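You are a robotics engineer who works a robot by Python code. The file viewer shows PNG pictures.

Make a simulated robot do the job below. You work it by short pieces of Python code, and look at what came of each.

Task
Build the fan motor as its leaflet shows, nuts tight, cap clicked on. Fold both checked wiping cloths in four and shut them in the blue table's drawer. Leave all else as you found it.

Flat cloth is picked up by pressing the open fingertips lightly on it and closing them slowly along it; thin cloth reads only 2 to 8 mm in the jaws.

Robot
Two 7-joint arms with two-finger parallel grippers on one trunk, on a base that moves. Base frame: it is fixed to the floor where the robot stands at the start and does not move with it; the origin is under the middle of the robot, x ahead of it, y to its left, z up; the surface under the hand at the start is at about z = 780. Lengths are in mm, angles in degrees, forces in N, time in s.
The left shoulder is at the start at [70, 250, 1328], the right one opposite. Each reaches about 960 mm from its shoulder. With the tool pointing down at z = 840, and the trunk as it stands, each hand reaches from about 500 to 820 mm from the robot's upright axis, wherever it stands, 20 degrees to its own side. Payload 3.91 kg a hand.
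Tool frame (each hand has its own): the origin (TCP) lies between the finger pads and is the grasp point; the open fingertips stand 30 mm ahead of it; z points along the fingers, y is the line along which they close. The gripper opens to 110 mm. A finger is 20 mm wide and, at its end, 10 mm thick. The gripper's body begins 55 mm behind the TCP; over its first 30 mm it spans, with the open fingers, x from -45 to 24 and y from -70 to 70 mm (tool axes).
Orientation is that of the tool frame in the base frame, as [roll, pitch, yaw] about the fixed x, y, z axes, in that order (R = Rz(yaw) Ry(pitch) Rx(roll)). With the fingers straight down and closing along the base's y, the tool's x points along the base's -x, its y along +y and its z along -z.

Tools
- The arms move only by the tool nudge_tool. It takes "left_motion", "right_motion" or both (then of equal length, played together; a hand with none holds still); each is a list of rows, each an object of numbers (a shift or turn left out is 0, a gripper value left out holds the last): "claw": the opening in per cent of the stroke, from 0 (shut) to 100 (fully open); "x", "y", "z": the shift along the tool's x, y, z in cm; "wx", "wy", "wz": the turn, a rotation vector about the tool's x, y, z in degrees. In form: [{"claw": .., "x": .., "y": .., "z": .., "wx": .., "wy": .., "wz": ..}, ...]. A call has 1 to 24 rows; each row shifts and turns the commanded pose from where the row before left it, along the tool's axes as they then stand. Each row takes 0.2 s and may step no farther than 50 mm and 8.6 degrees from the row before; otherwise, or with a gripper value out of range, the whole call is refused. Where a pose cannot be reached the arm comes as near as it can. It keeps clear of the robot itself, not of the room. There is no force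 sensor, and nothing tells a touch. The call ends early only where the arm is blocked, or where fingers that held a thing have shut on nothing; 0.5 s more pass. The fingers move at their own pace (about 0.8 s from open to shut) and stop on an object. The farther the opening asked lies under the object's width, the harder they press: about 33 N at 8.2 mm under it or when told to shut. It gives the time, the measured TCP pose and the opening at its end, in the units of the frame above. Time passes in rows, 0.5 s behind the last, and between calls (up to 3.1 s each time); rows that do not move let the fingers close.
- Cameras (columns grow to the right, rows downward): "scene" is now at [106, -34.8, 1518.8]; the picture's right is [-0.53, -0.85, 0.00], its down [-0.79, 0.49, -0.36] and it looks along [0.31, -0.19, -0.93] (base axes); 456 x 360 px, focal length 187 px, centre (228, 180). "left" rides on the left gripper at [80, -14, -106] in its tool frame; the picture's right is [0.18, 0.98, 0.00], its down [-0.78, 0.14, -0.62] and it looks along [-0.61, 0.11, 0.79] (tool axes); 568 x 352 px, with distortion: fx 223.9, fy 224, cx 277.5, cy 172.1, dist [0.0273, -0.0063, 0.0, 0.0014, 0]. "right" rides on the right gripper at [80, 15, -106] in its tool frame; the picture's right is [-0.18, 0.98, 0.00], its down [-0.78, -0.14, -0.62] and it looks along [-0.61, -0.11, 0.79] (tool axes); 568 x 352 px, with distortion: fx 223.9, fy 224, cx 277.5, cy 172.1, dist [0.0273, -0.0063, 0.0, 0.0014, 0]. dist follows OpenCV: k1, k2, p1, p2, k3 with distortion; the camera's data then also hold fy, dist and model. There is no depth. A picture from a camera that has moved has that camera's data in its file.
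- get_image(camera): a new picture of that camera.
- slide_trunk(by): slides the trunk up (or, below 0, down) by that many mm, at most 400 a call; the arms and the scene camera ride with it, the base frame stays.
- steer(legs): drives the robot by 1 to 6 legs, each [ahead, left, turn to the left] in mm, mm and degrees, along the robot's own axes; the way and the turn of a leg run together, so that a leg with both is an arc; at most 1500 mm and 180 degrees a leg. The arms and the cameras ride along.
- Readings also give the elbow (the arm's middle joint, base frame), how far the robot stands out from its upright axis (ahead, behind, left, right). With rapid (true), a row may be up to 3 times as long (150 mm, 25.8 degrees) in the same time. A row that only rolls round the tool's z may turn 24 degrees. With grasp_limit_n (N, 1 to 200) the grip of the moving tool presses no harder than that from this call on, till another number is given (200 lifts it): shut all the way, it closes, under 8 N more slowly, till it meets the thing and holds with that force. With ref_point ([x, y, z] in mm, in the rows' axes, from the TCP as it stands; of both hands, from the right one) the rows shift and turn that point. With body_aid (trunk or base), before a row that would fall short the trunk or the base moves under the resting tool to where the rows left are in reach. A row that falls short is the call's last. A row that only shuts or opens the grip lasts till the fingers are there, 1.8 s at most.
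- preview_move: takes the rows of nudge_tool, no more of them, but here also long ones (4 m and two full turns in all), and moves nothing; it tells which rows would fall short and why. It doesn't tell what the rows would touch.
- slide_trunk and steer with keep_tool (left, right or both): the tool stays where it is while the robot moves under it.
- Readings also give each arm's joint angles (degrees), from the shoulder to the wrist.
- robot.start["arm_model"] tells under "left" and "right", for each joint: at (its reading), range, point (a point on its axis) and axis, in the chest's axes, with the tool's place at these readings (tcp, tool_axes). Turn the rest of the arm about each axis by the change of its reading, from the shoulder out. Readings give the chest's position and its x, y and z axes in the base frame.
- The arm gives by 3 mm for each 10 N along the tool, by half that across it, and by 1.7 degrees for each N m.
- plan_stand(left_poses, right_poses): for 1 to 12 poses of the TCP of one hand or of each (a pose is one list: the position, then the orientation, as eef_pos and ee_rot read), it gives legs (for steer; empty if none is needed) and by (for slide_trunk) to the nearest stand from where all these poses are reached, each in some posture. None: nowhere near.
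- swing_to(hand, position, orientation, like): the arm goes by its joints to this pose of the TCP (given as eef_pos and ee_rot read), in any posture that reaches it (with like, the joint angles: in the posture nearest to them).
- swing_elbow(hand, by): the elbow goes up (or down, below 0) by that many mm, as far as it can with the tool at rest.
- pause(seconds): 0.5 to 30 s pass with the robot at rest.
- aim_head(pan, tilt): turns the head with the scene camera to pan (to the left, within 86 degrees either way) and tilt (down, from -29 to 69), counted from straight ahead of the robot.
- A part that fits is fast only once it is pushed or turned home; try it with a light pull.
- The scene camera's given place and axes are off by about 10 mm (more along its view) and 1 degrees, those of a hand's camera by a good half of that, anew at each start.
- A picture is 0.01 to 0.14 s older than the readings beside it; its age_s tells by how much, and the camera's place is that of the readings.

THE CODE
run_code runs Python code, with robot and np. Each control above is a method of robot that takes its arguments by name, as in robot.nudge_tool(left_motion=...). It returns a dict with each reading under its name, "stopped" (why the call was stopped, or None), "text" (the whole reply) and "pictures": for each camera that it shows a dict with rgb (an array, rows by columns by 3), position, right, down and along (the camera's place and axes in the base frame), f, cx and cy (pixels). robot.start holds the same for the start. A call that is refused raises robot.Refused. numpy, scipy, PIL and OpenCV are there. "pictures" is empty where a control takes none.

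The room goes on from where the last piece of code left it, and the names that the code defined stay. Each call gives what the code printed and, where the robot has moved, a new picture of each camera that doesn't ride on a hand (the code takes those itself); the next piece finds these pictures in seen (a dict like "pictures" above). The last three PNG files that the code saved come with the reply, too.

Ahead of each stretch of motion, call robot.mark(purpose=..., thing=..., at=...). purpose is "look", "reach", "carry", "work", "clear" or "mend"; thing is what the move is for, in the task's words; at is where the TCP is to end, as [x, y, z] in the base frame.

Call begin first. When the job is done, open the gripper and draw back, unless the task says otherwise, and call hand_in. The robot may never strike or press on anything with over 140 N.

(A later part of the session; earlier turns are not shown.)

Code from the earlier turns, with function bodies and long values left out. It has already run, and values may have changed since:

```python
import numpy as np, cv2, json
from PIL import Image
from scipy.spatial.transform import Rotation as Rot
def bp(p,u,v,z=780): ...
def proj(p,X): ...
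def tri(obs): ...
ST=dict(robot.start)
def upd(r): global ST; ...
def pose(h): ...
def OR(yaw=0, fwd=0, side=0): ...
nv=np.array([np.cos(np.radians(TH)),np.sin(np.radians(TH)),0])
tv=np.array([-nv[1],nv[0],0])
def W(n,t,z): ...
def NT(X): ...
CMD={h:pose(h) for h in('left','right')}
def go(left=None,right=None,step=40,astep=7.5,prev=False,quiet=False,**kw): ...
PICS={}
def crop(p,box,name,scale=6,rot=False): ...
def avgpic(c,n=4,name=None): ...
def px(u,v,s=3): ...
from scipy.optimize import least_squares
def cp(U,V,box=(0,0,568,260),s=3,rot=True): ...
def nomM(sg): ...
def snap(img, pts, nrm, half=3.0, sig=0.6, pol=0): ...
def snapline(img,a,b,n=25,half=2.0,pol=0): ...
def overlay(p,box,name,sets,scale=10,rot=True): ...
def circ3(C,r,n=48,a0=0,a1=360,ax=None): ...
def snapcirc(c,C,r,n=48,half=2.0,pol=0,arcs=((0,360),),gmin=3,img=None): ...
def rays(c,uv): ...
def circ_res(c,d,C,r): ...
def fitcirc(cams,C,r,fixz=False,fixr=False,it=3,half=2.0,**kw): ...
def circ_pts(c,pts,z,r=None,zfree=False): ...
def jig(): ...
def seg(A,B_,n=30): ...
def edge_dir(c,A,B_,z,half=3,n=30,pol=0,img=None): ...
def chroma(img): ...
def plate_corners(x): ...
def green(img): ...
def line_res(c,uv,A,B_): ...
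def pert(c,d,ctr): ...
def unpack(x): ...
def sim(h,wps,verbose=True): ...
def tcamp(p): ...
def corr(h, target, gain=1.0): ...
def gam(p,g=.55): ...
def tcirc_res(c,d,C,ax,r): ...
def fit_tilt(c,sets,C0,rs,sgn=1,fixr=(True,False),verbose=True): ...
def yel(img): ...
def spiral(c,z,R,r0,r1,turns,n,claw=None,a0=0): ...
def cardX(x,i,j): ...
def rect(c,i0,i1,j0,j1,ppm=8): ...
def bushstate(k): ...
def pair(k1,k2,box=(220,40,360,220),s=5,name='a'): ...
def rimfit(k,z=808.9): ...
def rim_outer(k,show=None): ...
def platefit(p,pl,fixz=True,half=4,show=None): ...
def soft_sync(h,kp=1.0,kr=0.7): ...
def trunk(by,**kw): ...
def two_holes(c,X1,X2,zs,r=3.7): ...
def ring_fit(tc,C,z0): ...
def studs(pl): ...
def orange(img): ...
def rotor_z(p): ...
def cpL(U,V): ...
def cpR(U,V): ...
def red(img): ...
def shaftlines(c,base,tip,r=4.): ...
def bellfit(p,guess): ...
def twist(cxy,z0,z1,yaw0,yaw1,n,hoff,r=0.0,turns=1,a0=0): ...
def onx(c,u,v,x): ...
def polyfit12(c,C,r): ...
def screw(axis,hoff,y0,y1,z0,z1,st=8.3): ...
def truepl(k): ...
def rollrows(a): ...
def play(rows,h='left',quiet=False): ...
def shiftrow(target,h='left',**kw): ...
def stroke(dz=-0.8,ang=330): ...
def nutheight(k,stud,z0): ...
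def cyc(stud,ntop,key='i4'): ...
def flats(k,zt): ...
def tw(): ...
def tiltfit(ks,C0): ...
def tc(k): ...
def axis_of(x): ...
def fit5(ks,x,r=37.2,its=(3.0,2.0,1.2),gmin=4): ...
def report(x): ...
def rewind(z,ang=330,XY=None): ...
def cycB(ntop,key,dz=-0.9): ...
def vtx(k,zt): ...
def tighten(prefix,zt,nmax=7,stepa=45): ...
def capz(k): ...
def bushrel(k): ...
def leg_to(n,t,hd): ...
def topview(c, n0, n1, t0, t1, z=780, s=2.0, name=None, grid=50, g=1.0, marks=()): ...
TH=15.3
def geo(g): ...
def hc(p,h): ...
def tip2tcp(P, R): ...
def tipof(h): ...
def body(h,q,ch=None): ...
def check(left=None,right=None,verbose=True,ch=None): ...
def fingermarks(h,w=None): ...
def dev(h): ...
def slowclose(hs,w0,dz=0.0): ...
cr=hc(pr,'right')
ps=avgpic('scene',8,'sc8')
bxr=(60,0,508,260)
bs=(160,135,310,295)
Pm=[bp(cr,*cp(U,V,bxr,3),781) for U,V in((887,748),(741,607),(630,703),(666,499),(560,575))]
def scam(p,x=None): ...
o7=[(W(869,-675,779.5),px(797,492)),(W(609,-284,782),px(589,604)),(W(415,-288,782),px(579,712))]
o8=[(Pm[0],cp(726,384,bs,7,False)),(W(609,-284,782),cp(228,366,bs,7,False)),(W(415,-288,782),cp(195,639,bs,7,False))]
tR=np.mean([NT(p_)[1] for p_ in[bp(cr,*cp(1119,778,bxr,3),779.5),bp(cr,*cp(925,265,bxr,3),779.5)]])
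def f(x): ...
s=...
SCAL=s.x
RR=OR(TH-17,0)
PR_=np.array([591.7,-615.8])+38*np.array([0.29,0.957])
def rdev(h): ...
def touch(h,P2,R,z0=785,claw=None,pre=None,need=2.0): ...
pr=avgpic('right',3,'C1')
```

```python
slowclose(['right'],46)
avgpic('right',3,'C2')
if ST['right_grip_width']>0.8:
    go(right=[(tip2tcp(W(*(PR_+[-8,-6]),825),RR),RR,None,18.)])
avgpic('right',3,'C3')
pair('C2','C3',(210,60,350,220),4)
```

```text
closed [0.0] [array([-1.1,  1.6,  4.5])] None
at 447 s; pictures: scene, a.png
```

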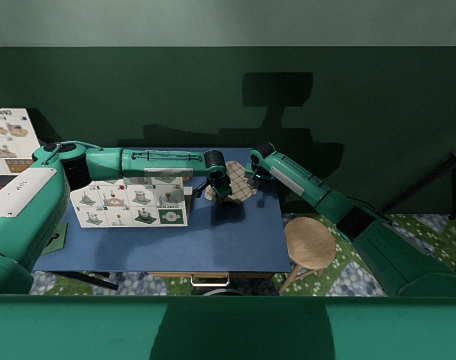

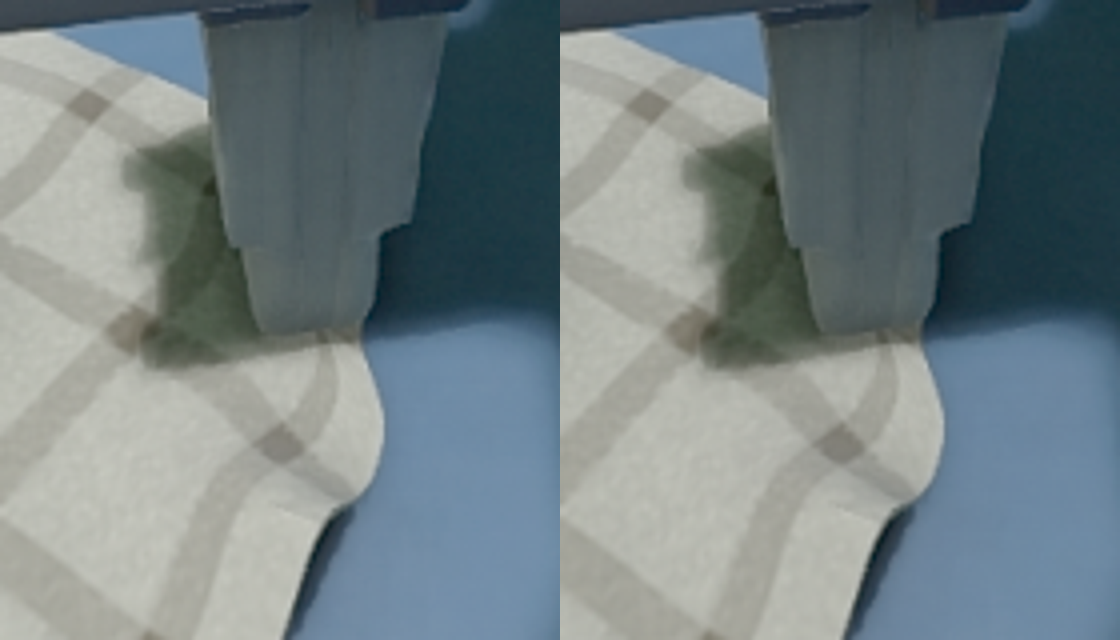

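```python
robot.mark(purpose='mend',thing='beige checked cloth',at=[float(v) for v in tip2tcp(W(*PR_,781),RR)])
go(right=[(tip2tcp(W(*PR_,800),RR),RR,None),(tip2tcp(W(*(PR_+[2,8]),815),RR),RR,68)],quiet=True)
pr=avgpic('right',3,'C4');cr=hc(pr,'right')
topview(cr,540,720,-660,-480,s=5,name='a',g=.8,marks=fingermarks('right'))
```

```text
at 448 s; pictures: scene, a.png
```

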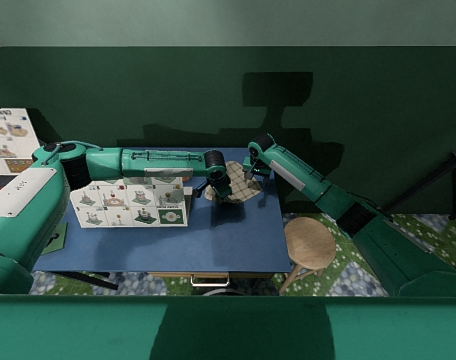

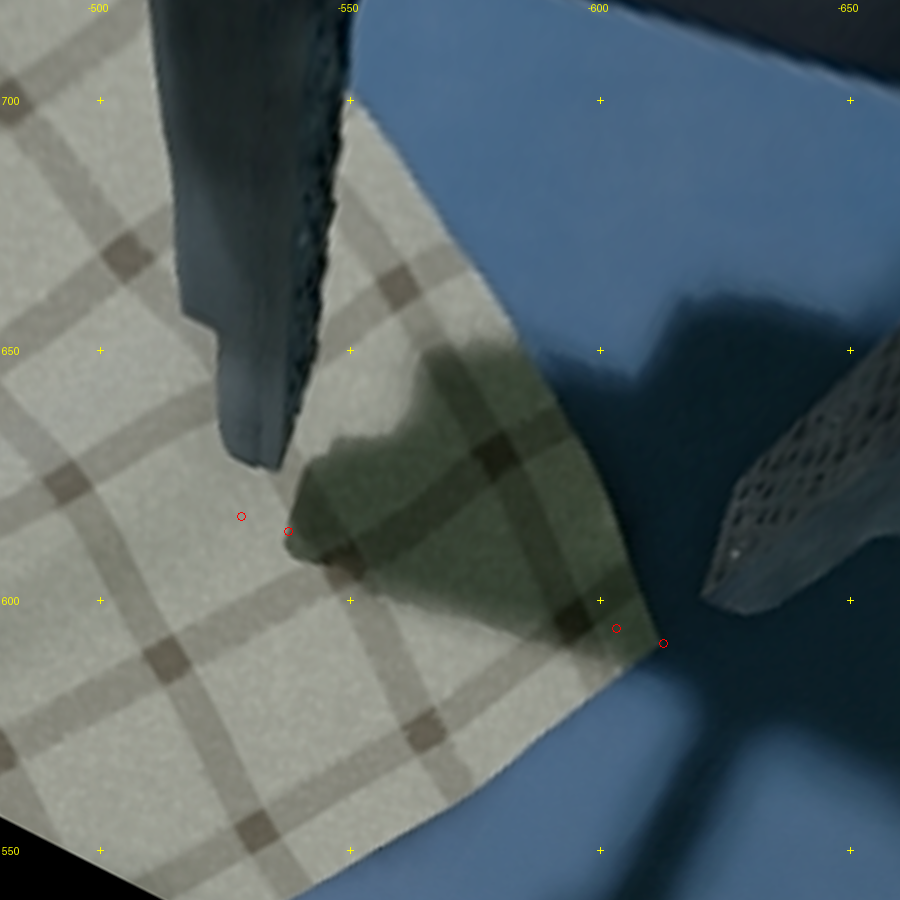

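```python
RR=OR(TH-17,0,-1.5);PR_=np.array([590.,-613])+49*np.array([0.287,0.958])
zr=touch('right',PR_+[1.5,-1],RR,784,68,need=2.2)
pr=avgpic('right',3,'C5')
r=upd(robot.nudge_tool(right_motion=[{'claw':w/1.1} for w in(64,60,56,52,48,44)]));print(ST['right_grip_width'],dev('right'),rdev('right'))
pr=avgpic('right',3,'C6')
pair('C5','C6',(190,60,380,220),3)
```

```text
[ 604.3 -566.1  785.8] [-1.5  0.7  1.8] [ 0.2   0.09 -0.2 ]
[ 604.4 -565.9  783.2] [-1.5  0.9  2.2] [ 0.1  -0.01 -0.3 ]
[ 604.5 -565.5  781.9] [-1.5  1.2  3.9] [-0.1  -0.01 -0.3 ]
[ 604.6 -565.4  781.8] [-1.4  1.3  5.3] [-0.2  -0.01 -0.3 ]
43.5 [-1.3  2.3  5.1] [-0.3 -0.2 -0.1]
at 453 s; pictures: scene, a.png
```

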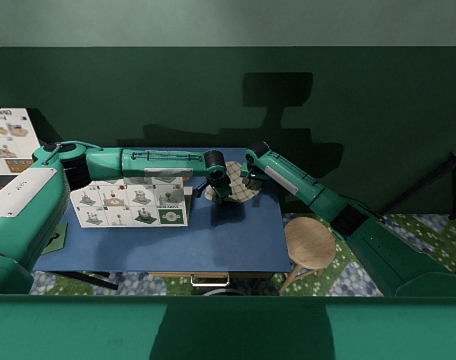

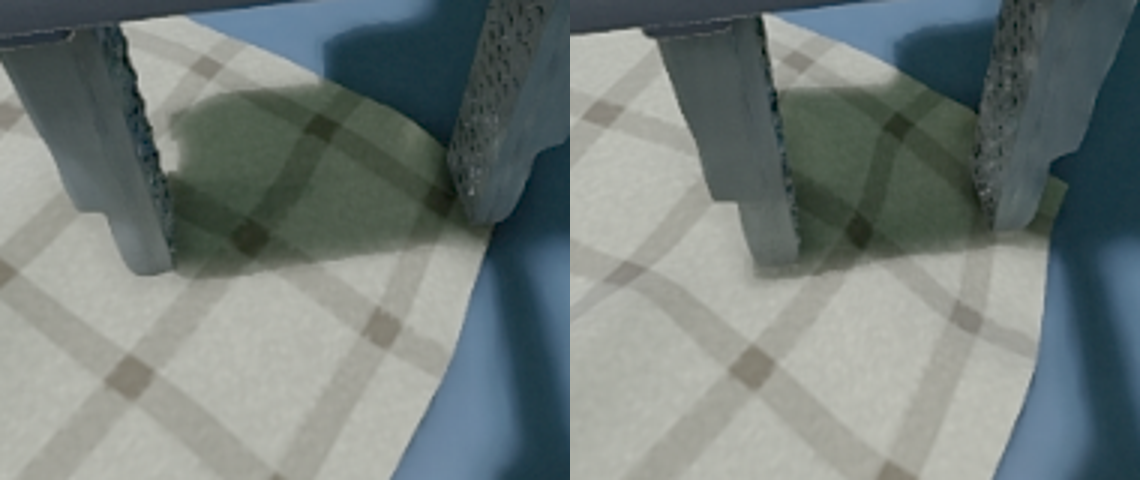

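```python
RR=OR(TH-17,0,-0.6)
Pc=CMD['right'][0]+CMD['right'][1]@[0,0,30.6]
go(right=[(Pc-RR@[0,0,30.6]+[0,0,-0.5],RR,None)],quiet=True);print(dev('right'),rdev('right'))
r=upd(robot.nudge_tool(right_motion=[{'claw':w/1.1} for w in(40,36,32)]));print(ST['right_grip_width'],dev('right'),rdev('right'))
pr=avgpic('right',3,'C7')
pair('C6','C7',(210,70,350,200),4)
```

```text
[-1.3  2.2  5.3] [-0.1 -0.1 -0.2]
32.0 [-1.1  1.5  5.2] [ 0.1 -0.2 -0.2]
at 455 s; pictures: scene, a.png
```

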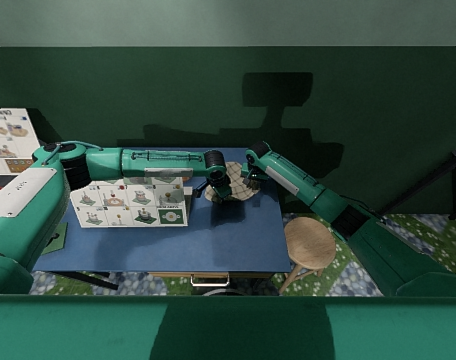

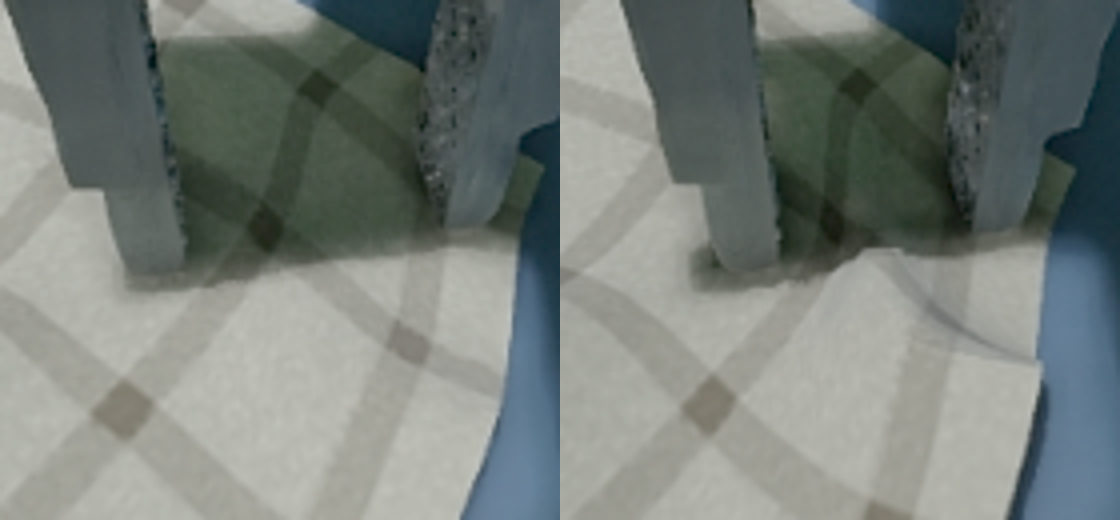

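```python
r=upd(robot.nudge_tool(right_motion=[{'claw':w/1.1} for w in(28,24,20,16,12.5)]+[{'claw':0}]));print(ST['right_grip_width'],dev('right'),rdev('right'))
pr=avgpic('right',3,'C8')
if ST['right_grip_width']>0.8:
    go(right=[(tip2tcp(W(*(PR_+[-10,-6]),825),RR),RR,None,18.)])
avgpic('right',3,'C9')
pair('C8','C9',(210,60,350,220),4)
```

```text
2.0 [-1.1  1.9  5.3] [ 0.1 -0.3 -0.2]
right pos [ 722.6 -393.8  857.9] NT [ 593.1 -570.5  857.9] rpy [-179.3, 0.2, 178.5] w 2.0 | meas-cmd [-1.4  0.9  2.3] [-0.1 -0.2  0.2] q [44.9, 21.2, -54.2, 83.1, 46.1, -97.5, 62.4] elb [526.0, -708.1, 1018.0]
at 459 s; pictures: scene, a.png
```

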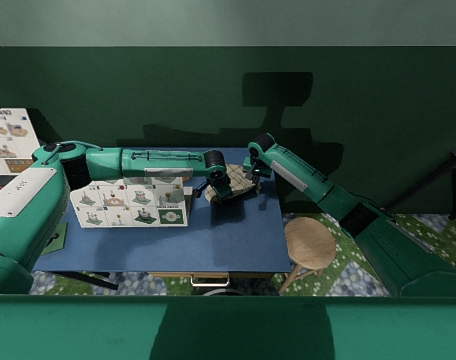

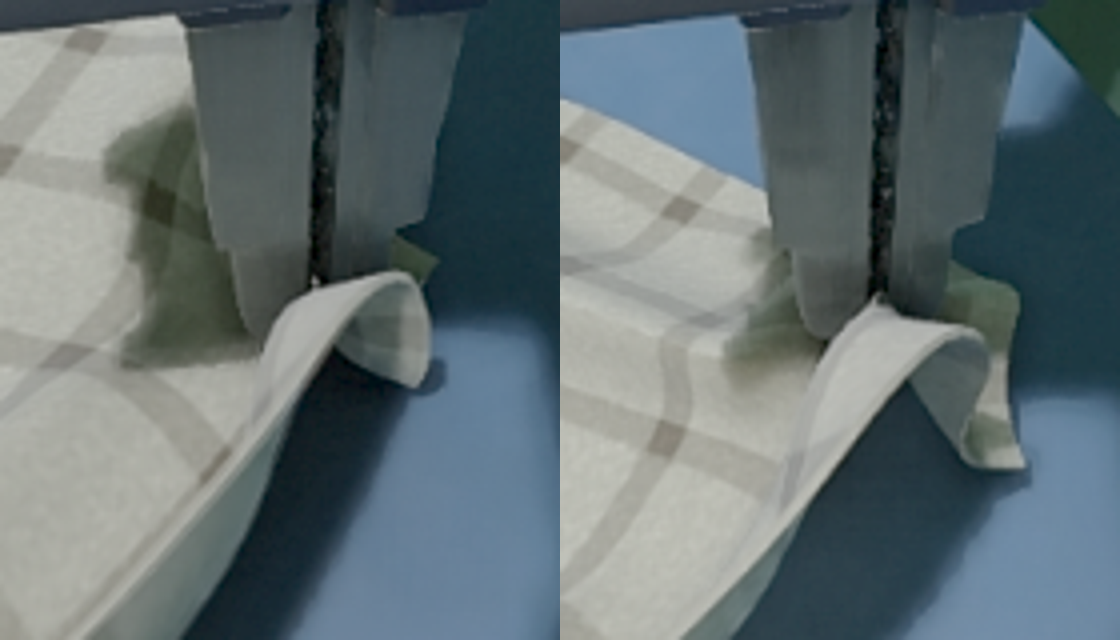

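```python
print(NT(tipof('left')),NT(tipof('right')),np.linalg.norm(tipof('left')-tipof('right')))
ps=avgpic('scene',8,'sc9');crop(gam(ps,.7),(185,140,285,220),'a',10)
pl_=avgpic('left',3,'D0');pr=avgpic('right',3,'D1')
Image.fromarray(np.vstack([gam(pl_,.7)['rgb'][:260][::-1,::-1],gam(pr,.7)['rgb'][:260][::-1,::-1]])).resize((1278,1170),Image.BICUBIC).save('b.png')
```

```text
[ 510.2 -413.5  830.8] [ 593.1 -570.9  827.3] 177.87050747150064
at 459 s; pictures: a.png, b.png
```

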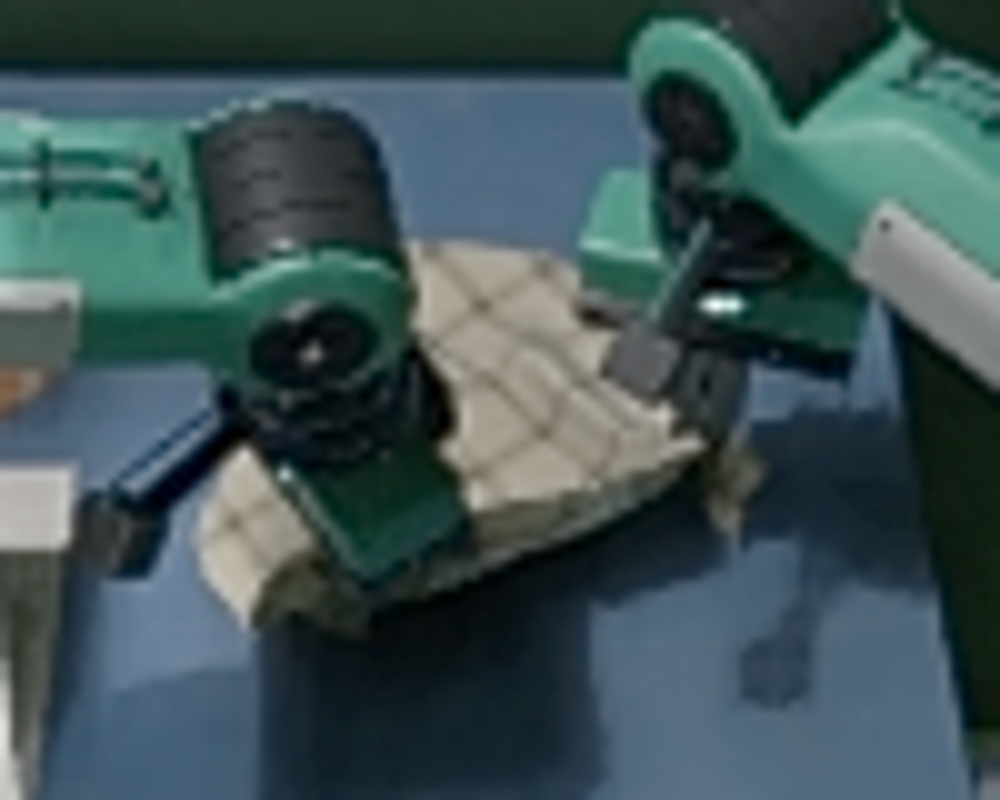

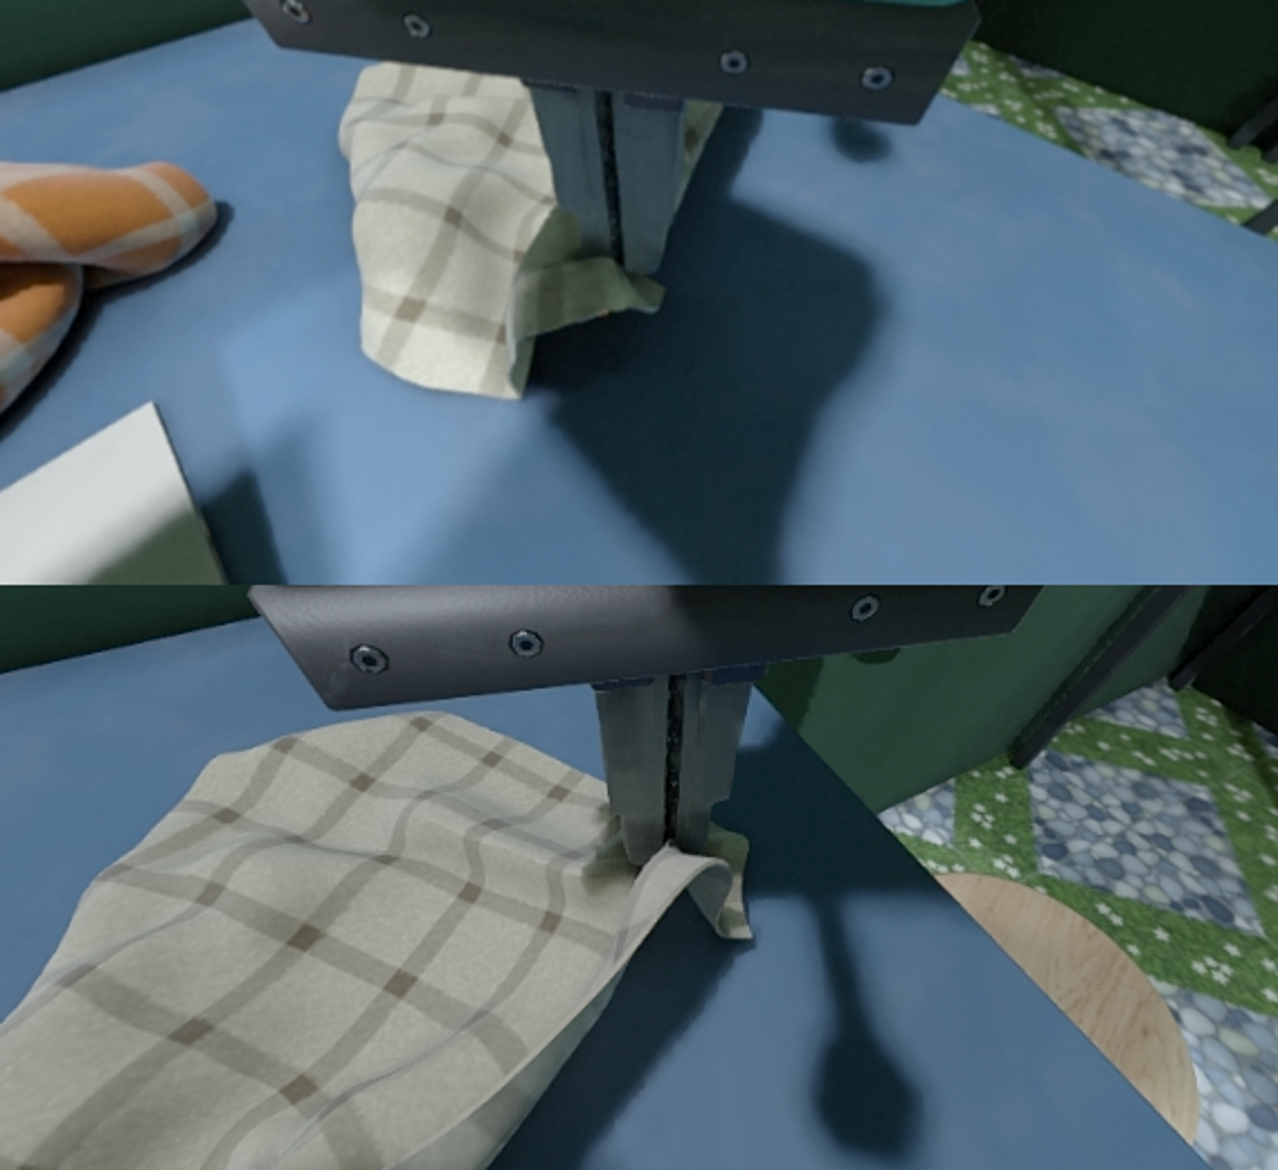

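```python
def OT(yawNT,tilt=0,side=0):
    # tool down with this yaw (from the table's n), then leaned so that the fingers point 'tilt' degrees away from the robot, 'side' degrees to the left
    return Rot.from_rotvec(np.radians(side)*nv).as_matrix()@Rot.from_rotvec(-np.radians(tilt)*tv).as_matrix()@OR(TH+yawNT)
def tp(n,t,z,R): return W(n,t,z)-R@np.array([0,0,30.6])
def wpt(n,t,z,R,claw=None,st=None): return (tp(n,t,z,R),R,claw) if st is None else (tp(n,t,z,R),R,claw,st)
def tipc(h): p_,R_=pose(h);return NT(p_+R_@[0,0,30.6])
def both(Ls,Rs,nrows):
    # Ls,Rs: lists of (n,t,z,R); rows per leg the same for both hands
    out={'left':[],'right':[]}
    for h,S_ in(('left',Ls),('right',Rs)):
        p_,R_=CMD[h];P=p_+R_@[0,0,30.6]
        for (n,t,z,R1,*c_),k in zip(S_,nrows):
            P1=W(n,t,z);rv=Rot.from_matrix(R_.T@R1).as_rotvec()
            for i in range(1,k+1):
                s_=i/k;Ri=R_@Rot.from_rotvec(rv*s_).as_matrix();out[h].append((P+(P1-P)*s_-Ri@[0,0,30.6],Ri,c_[0] if c_ else None,50.))
            P=P1;R_=R1
    return out['left'],out['right']
print(OT(0,20)[:,2]@nv,OT(0,0,20)[:,2]@tv)
wl,wr=both([(500,-420,930,OT(-70,8)),(440,-420,1080,OT(-85,15))],[(540,-590,930,OT(-27,8)),(455,-594,1080,OT(-35,15))],[4,6])
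check(wl,wr);r=go(left=wl,right=wr,prev=True,astep=8.5)
```

```text
0.34202014332566866 0.34202014332566866
{'left': {'q': [95, 23, -92, 122, 79, -89, 14], 'err': np.float64(0.0), 'card': 76, 'over_table': 147}, 'right': {'q': [60, 37, -53, 130, 65, -115, 110], 'err': np.float64(0.0), 'card': 215, 'over_table': 144}} arms 25
10 rows: every row is in reach
at 459 s; pictures: scene
```

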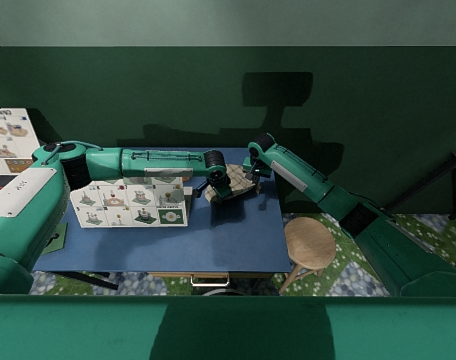

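```python
robot.mark(purpose='work',thing='beige checked cloth',at=[float(v) for v in wr[-1][0]])
go(left=wl,right=wr,astep=8.5)
print(tipc('left'),tipc('right'))
ps=avgpic('scene',4,'sc10');crop(gam(ps,.7),(150,120,320,290),'a',6)
pl_=avgpic('left',2,'D2');pr=avgpic('right',2,'D3')
Image.fromarray(np.vstack([gam(pl_,.7)['rgb'][:260][::-1,::-1],gam(pr,.7)['rgb'][:260][::-1,::-1]])).resize((1136,1040),Image.BICUBIC).save('b.png')
```

```text
left pos [ 527.  -290.7 1110.6] NT [ 431.6 -419.5 1110.6] rpy [165.0, 1.6, 110.2] w 2.2 | meas-cmd [-0.6  0.4  1. ] [-0.3 -0.2  0.1] q [95.6, 23.6, -92.6, 122.8, 79.0, -89.0, 14.4] elb [413.0, 62.0, 1314.2]
right pos [ 585.  -454.1 1110.9] NT [ 444.4 -592.4 1110.9] rpy [171.2, 12.2, 159.2] w 2.0 | meas-cmd [-3.   0.9  1.3] [ 0.1  0.  -0.1] q [75.1, 42.5, -70.3, 130.2, 72.1, -102.6, 117.2] elb [582.1, -824.1, 1206.0]
[ 439.6 -419.6 1081.1] [ 452.4 -592.4 1081.3]
at 463 s; pictures: scene, a.png, b.png
```

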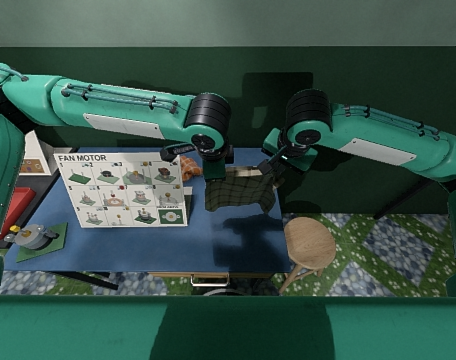

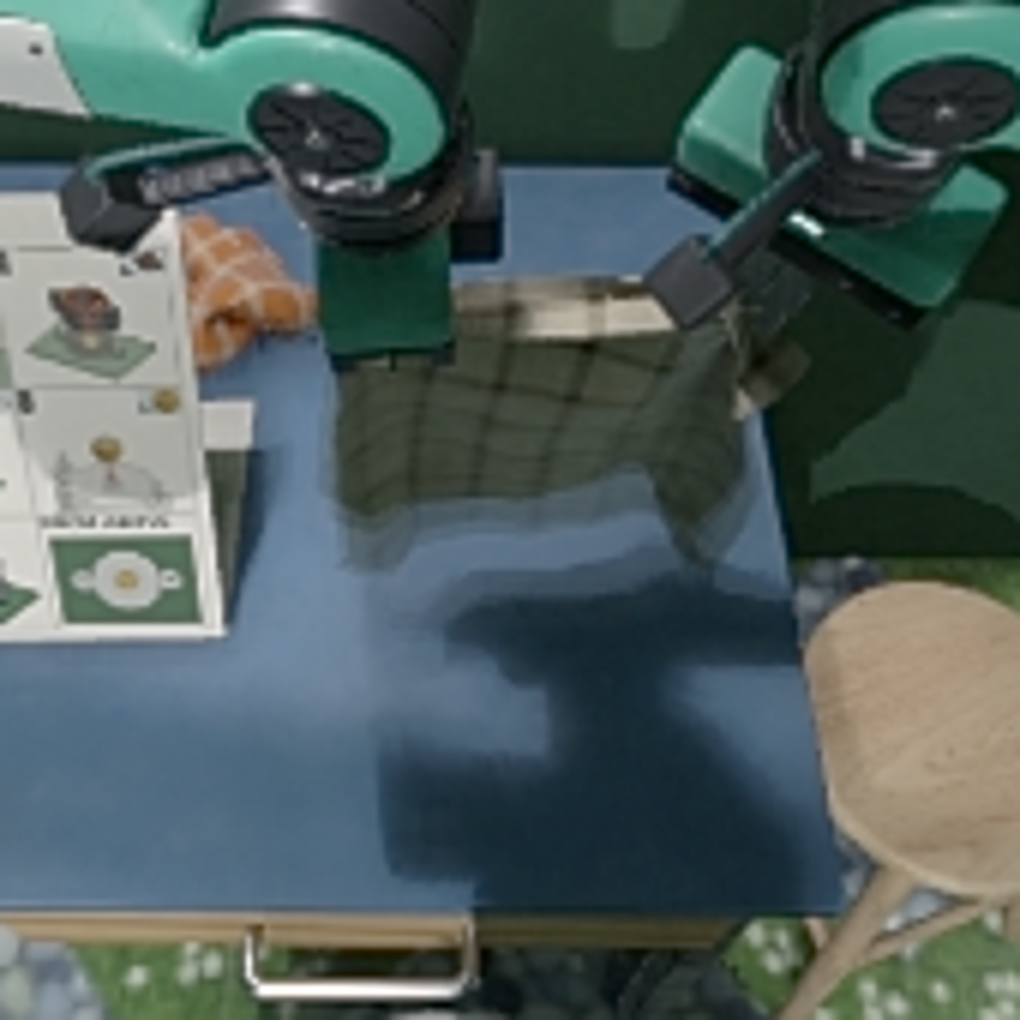

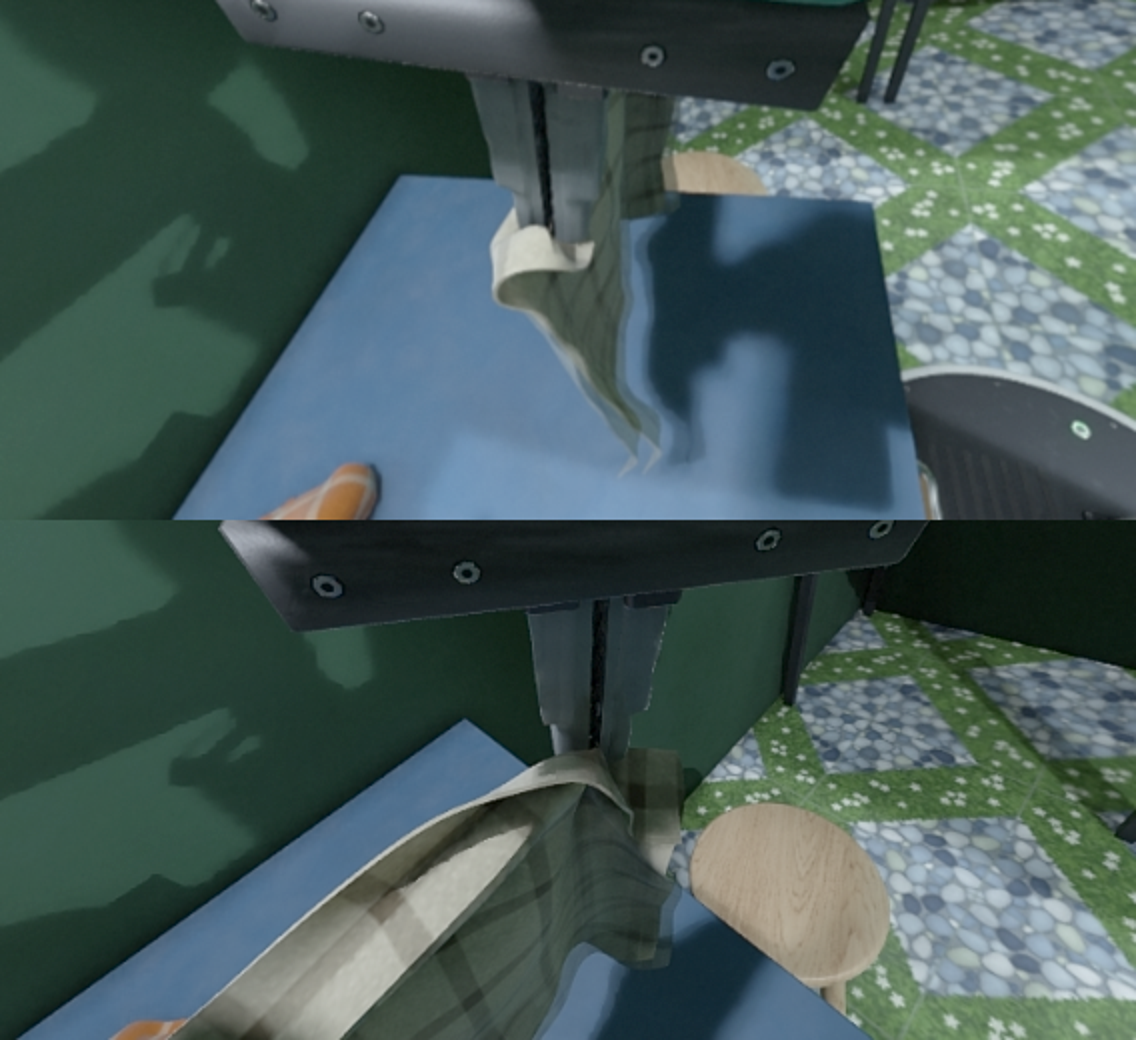

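```python
ps=avgpic('scene',6,'sc11');crop(gam(ps,.5),(195,155,295,225),'a',11)
pl_=avgpic('left',2,'D4');pr=avgpic('right',2,'D5')
Image.fromarray(np.vstack([gam(pl_,.6)['rgb'][:260,100:468][::-1,::-1],gam(pr,.6)['rgb'][:260,180:548][::-1,::-1]])).resize((920,1300),Image.BICUBIC).save('b.png')
```

```text
at 467 s; pictures: a.png, b.png
```

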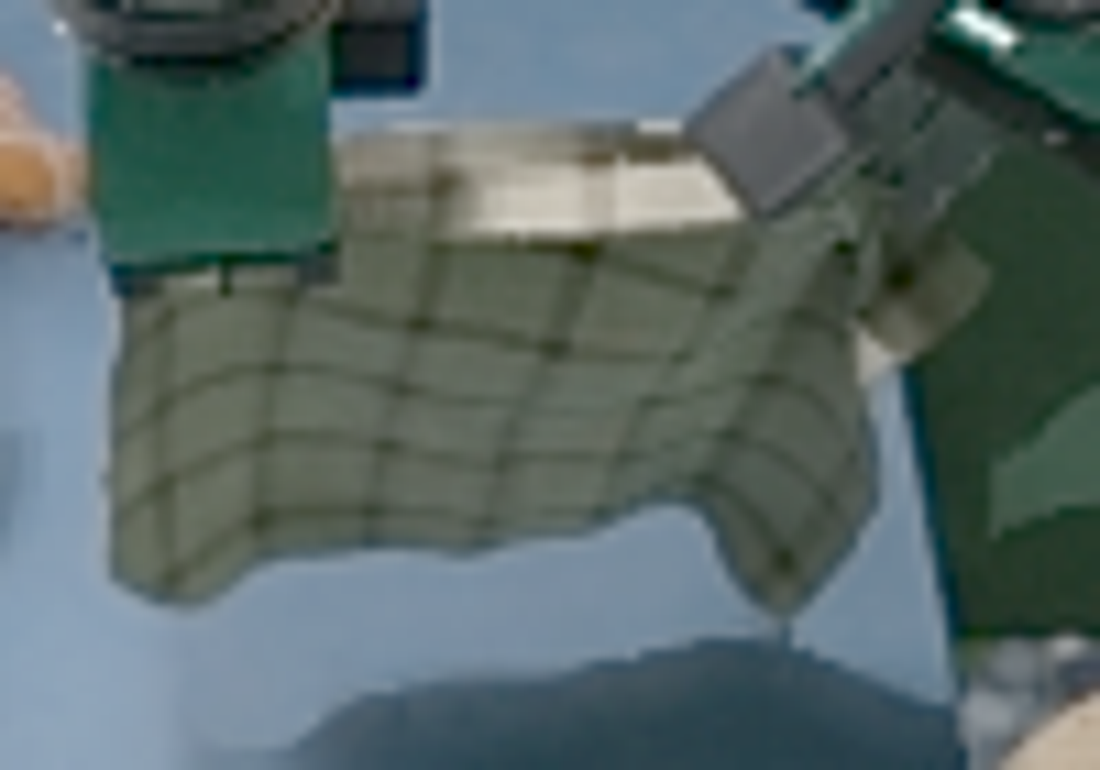

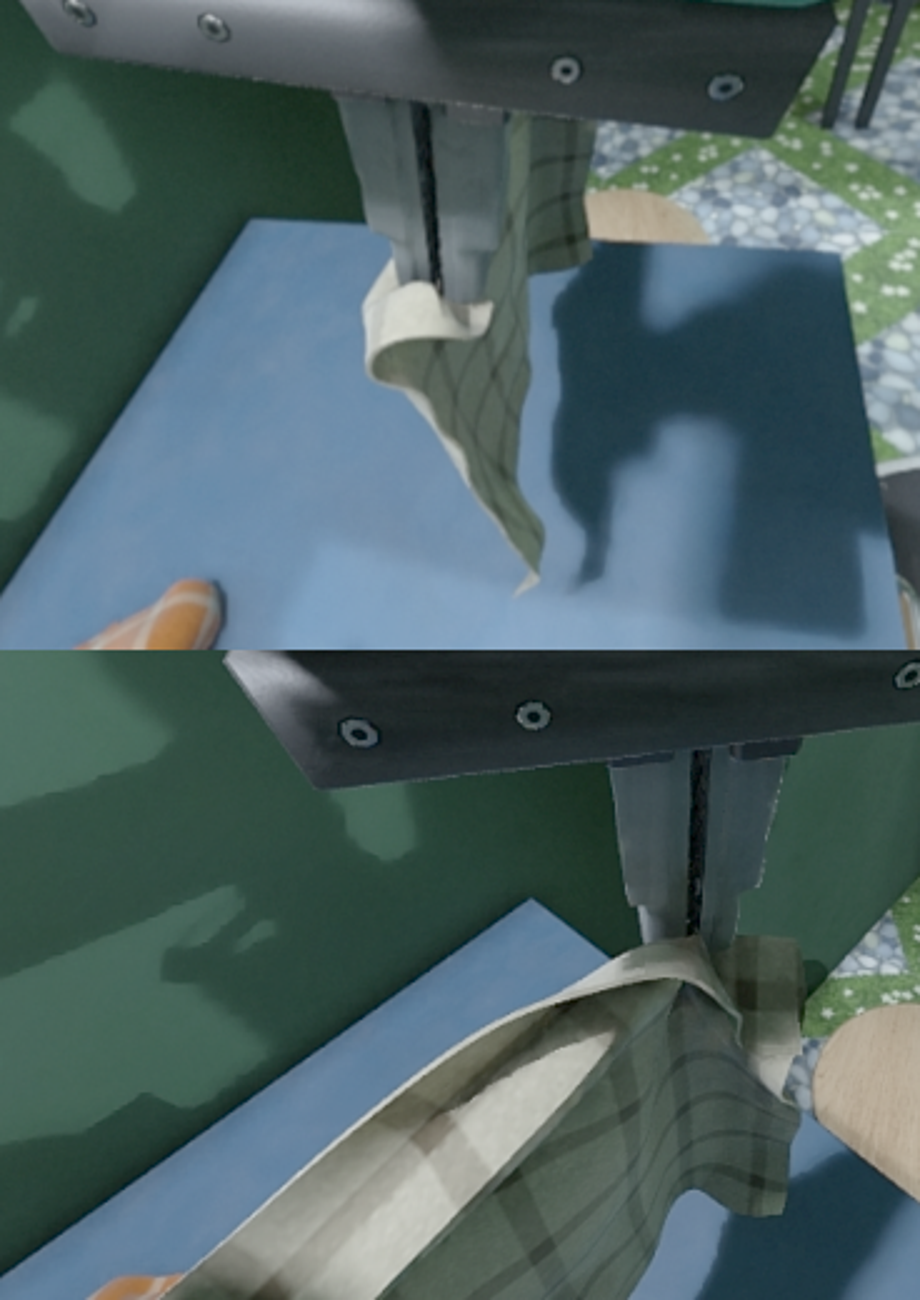

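```python
import inspect
print(tipof('left'), tipof('right'))
p=avgpic('scene',4,'sc12')
crop(p,(130,80,360,290),'a',4)
```

```text
[ 531.47316922 -279.92141879 1080.79173027] [ 584.04740524 -448.73040035 1079.35669702]
at 467 s; pictures: a.png
```

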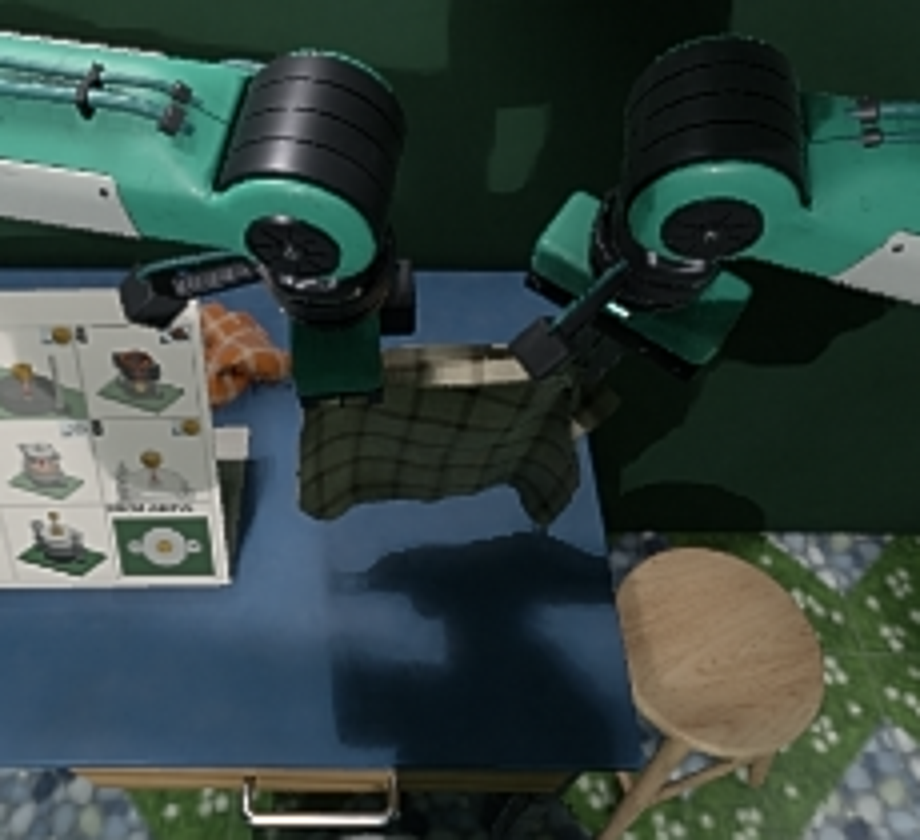

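```python
pl=avgpic('left',3,'D6'); pr=avgpic('right',3,'D7')
from PIL import Image
Image.fromarray(np.vstack([pl['rgb'],pr['rgb']]).astype(np.uint8)).resize((1136,1408),Image.BICUBIC).save('a.png')
```

```text
at 467 s; pictures: a.png
```

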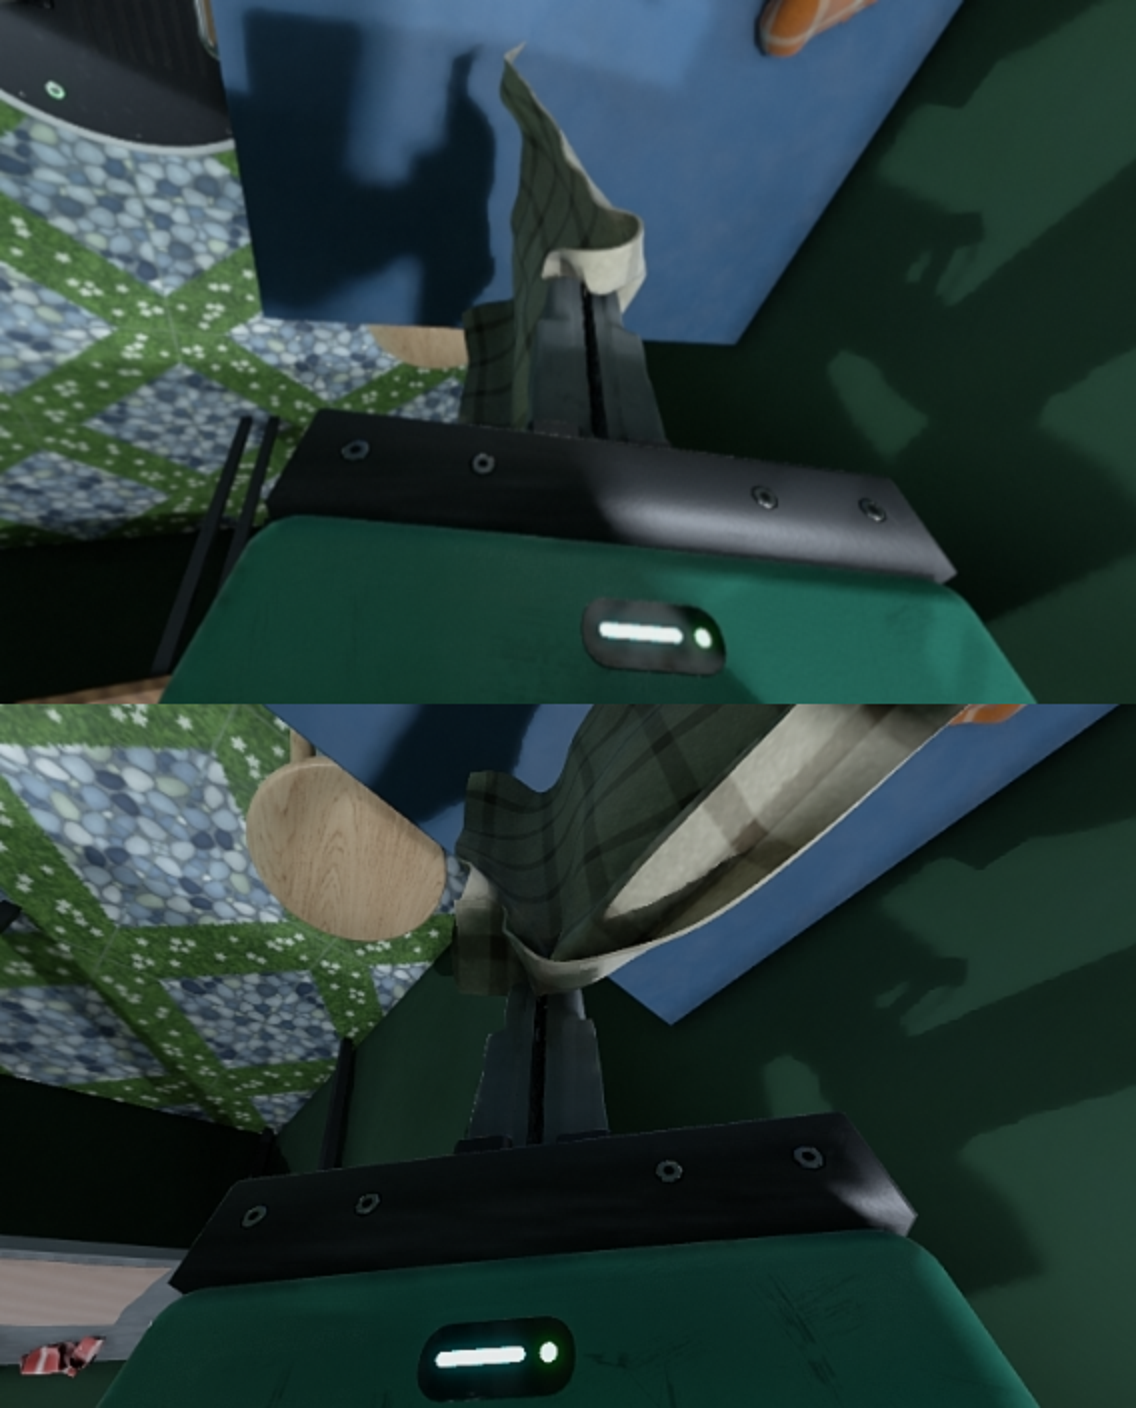

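```python
cs=scam(PICS['sc12']);cl=hc(PICS['D6'],'left');cr=hc(PICS['D7'],'right')
for obs in ([(cs,205.2,207.3),(cl,261.5,21.5)],[(cs,265.7,212.5),(cr,235.5,34)]):
    o=tri(obs);print(o, NT(o[0]) if isinstance(o,tuple) else NT(o))
im=Image.fromarray(gam(PICS['sc12'])['rgb']).crop((195,155,295,225)).resize((1100,770),Image.BICUBIC);im.save('a.png')
```

```text
(array([ 530.46139141, -234.2219125 ,  871.82876001]), [array([-0.2,  0.2]), array([0.4, 1. ])]) [ 449.9 -365.9  871.8]
(array([ 588.48651876, -461.98147319,  839.34078733]), [array([ 0.2, -0. ]), array([ 0.3, -0.4])]) [ 445.7 -600.9  839.3]
at 467 s; pictures: a.png
```

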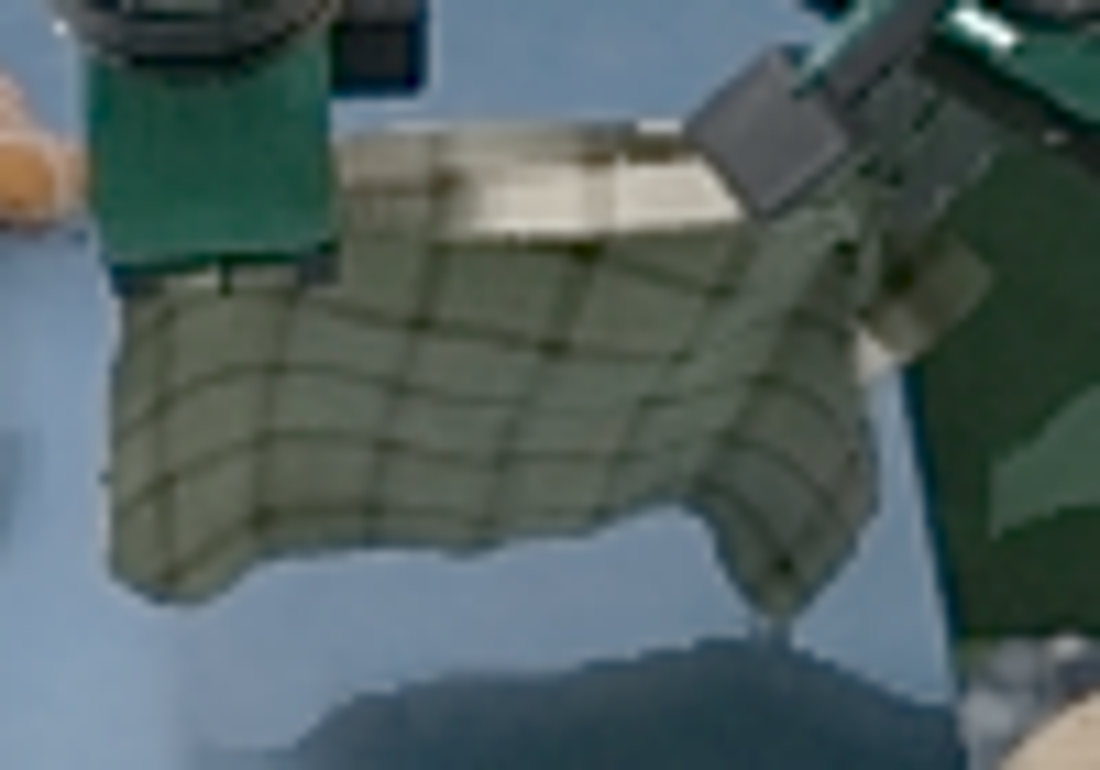

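```python
RL=OT(-85,15);RR=OT(-38,15)
tL,tR=-412,-617
for ne in (500,540):
    nf=ne+138
    Ls=[(470,tL,1035,RL),(nf-60,tL,950,RL),(nf+70,tL,860,RL),(nf,tL,872,RL),(nf-70,tL,845,RL),(ne+22,tL,795,RL)]
    Rs=[(480,tR,1030,RR),(nf-50,tR,945,RR),(nf+60,tR,855,RR),(nf,tR,860,RR),(nf-55,tR,840,RR),(ne+42,tR,795,RR)]
    for k in (2,3,4,6):
        wl,wr=both(Ls[:k],Rs[:k],[3]*k);print(ne,k,end=' ');check(wl,wr)
print(ST['left_joint angles'],ST['right_joint angles'])
print({k:v for k,v in ST.items() if 'joint' not in k and k not in('text','pictures')})
```

```text
500 2 {'left': {'q': [85, 21, -101, 97, 68, -75, -4], 'err': np.float64(0.0), 'card': 53, 'over_table': 228}, 'right': {'q': [66, 40, -77, 104, 59, -84, 100], 'err': np.float64(0.0), 'card': 244, 'over_table': 229}} arms 43
500 3 {'left': {'q': [77, 10, -101, 63, 71, -64, -26], 'err': np.float64(0.0), 'card': 8, 'over_table': 138}, 'right': {'q': [64, 29, -79, 75, 57, -72, 86], 'err': np.float64(0.0), 'card': 231, 'over_table': 139}} arms 43
500 4 {'left': {'q': [79, 16, -103, 81, 66, -67, -13], 'err': np.float64(0.0), 'card': 8, 'over_table': 138}, 'right': {'q': [62, 35, -80, 89, 55, -75, 94], 'err': np.float64(0.0), 'card': 231, 'over_table': 139}} arms 43
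500 6 {'left': {'q': [72, 19, -108, 96, 53, -67, 4], 'err': np.float64(0.0), 'card': 8, 'over_table': 73}, 'right': {'q': [54, 40, -83, 101, 45, -72, 104], 'err': np.float64(0.0), 'card': 231, 'over_table': 79}} arms 43
540 2 {'left': {'q': [85, 19, -100, 90, 70, -74, -10], 'err': np.float64(0.0), 'card': 30, 'over_table': 228}, 'right': {'q': [67, 37, -77, 96, 60, -83, 96], 'err': np.float64(0.0), 'card': 236, 'over_table': 229}} arms 43
540 3 {'left': {'q': [76, 6, -99, 50, 74, -63, -34], 'err': np.float64(0.0), 'card': 15, 'over_table': 138}, 'right': {'q': [66, 24, -78, 64, 59, -70, 80], 'err': np.float64(0.0), 'card': 231, 'over_table': 139}} arms 43
540 4 {'left': {'q': [78, 14, -101, 72, 69, -66, -20], 'err': np.float64(0.0), 'card': 15, 'over_table': 138}, 'right': {'q': [63, 31, -79, 80, 57, -73, 89], 'err': np.float64(0.0), 'card': 231, 'over_table': 139}} arms 43
540 6 {'left': {'q': [72, 18, -107, 89, 56, -65, -2], 'err': np.float64(0.0), 'card': 8, 'over_table': 73}, 'right': {'q': [55, 37, -82, 94, 48, -71, 100], 'err': np.float64(0.0), 'card': 231, 'over_table': 79}} arms 43
[95.6, 23.6, -92.6, 122.8, 79.0, -89.0, 14.4] [75.1, 42.5, -70.3, 130.2, 72.1, -102.6, 117.2]
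{'stopped': None, 'time': 461.6, 'left_eef_pos': [527.0, -290.7, 1110.6], 'left_ee_rot': [165.0, 1.6, 110.2], 'left_grip_width': 2.2, 'left_elbow': [413.0, 62.0, 1314.2], 'right_eef_pos': [585.0, -454.1, 1110.9], 'right_ee_rot': [171.2, 12.2, 159.2], 'right_grip_width': 2.0, 'right_elbow': [582.1, -824.1, 1206.0], 'trunk travel left (down, up)': [-714.0, 226.0], 'robot x, y, heading': [88.5, -437.1, 15.6], 'stands out': [510.0, 290.0, 450.0, 580.0], 'chest position': [95.5, -434.2, 1278.2], 'chest axes': [[0.9635, 0.2678, -0.0034], [-0.2678, 0.9635, 0.0005], [0.0034, 0.0004, 1.0]], 'head pan, tilt': [0.1, 52.1], 'arm_model': {'left': {'at': [35.75, 10.49, -72.57, 97.23, 36.85, -97.63, 74.28], 'range': [[-66.0, 170.0], [-23.0, 147.0], [-147.0, 147.0], [2.0, 144.0], [-164.0, 164.0], [-115.0, 115.0], [-172.0, 172.0]], 'point': [[66.5, 176.4, 0.2], [66.5, 252.0, 0.1], [135.7, 273.7, -95.5], [304.1, 305.5, -317.8], [348.3, 193.9, -317.4], [416.0, -46.0, -283.1], [416.6, -46.0, -338.1]], 'axis': [[0.0, -1.0, 0.0015], [0.81, 0.0009, 0.5864], [-0.5766, -0.1808, 0.7968], [-0.7409, -0.2954, -0.6032], [-0.2691, 0.9534, -0.1364], [-0.9619, -0.2731, -0.0115], [-0.012, 0.0003, 0.9999]], 'slides': [False, False, False, False, False, False, False], 'tcp': [418.2, -46.0, -473.1], 'tool_axes': [[-0.9999, -0.0023, -0.012], [-0.0023, 1.0, -0.0003], [0.012, -0.0003, -0.9999]]}, 'right': {'at': [-3.91, 49.07, -18.04, 107.45, 44.11, -85.12, 24.65], 'range': [[-66.0, 170.0], [-23.0, 147.0], [-147.0, 147.0], [2.0, 144.0], [-164.0, 164.0], [-115.0, 115.0], [-172.0, 172.0]], 'point': [[66.5, -172.4, 0.8], [66.5, -248.0, 0.9], [61.4, -338.8, -77.4], [68.0, -546.6, -266.1], [179.7, -510.1, -290.6], [407.0, -404.4, -312.5], [407.1, -404.7, -367.5]], 'axis': [[0.0, -1.0, 0.0015], [-0.9978, 0.0001, 0.0657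], [-0.043, -0.7565, -0.6526], [0.3562, -0.6219, 0.6974], [0.9034, 0.42, -0.0869], [0.422, -0.9066, 0.0057], [0.0006, -0.006, -1.0]], 'slides': [False, False, False, False, False, False, False], 'tcp': [407.1, -405.5, -502.5], 'tool_axes': [[-1.0, -0.0054, -0.0006], [-0.0054, 1.0, -0.006], [0.0006, -0.006, -1.0]]}}, 'taken': '', 'stopped in row 3 (left hand)': 'the arm was blocked; the commanded pose is now the measured one', 'stopped in row 12 (left hand)': 'the arm was blocked; the commanded pose is now the measured one'}
at 467 s; pictures: none, as the robot has not moved
```

```python
RL=OT(-72,15);RR=OT(-38,15)
tL,tR=-421,-625
Ls=[(462,tL,1055,RL),(520,tL,1005,RL),(610,tL,935,RL),(690,tL,872,RL)]
Rs=[(466,tR,1053,RR),(520,tR,1002,RR),(605,tR,930,RR),(680,tR,865,RR)]
wl,wr=both(Ls,Rs,[3,4,5,5]);check(wl,wr)
```

```text
{'left': {'q': [78, 11, -100, 68, 69, -66, -9], 'err': np.float64(0.0), 'card': 26, 'over_table': 151}, 'right': {'q': [64, 32, -78, 80, 57, -74, 88], 'err': np.float64(0.0), 'card': 239, 'over_table': 149}} arms 40
at 467 s; pictures: none, as the robot has not moved
```

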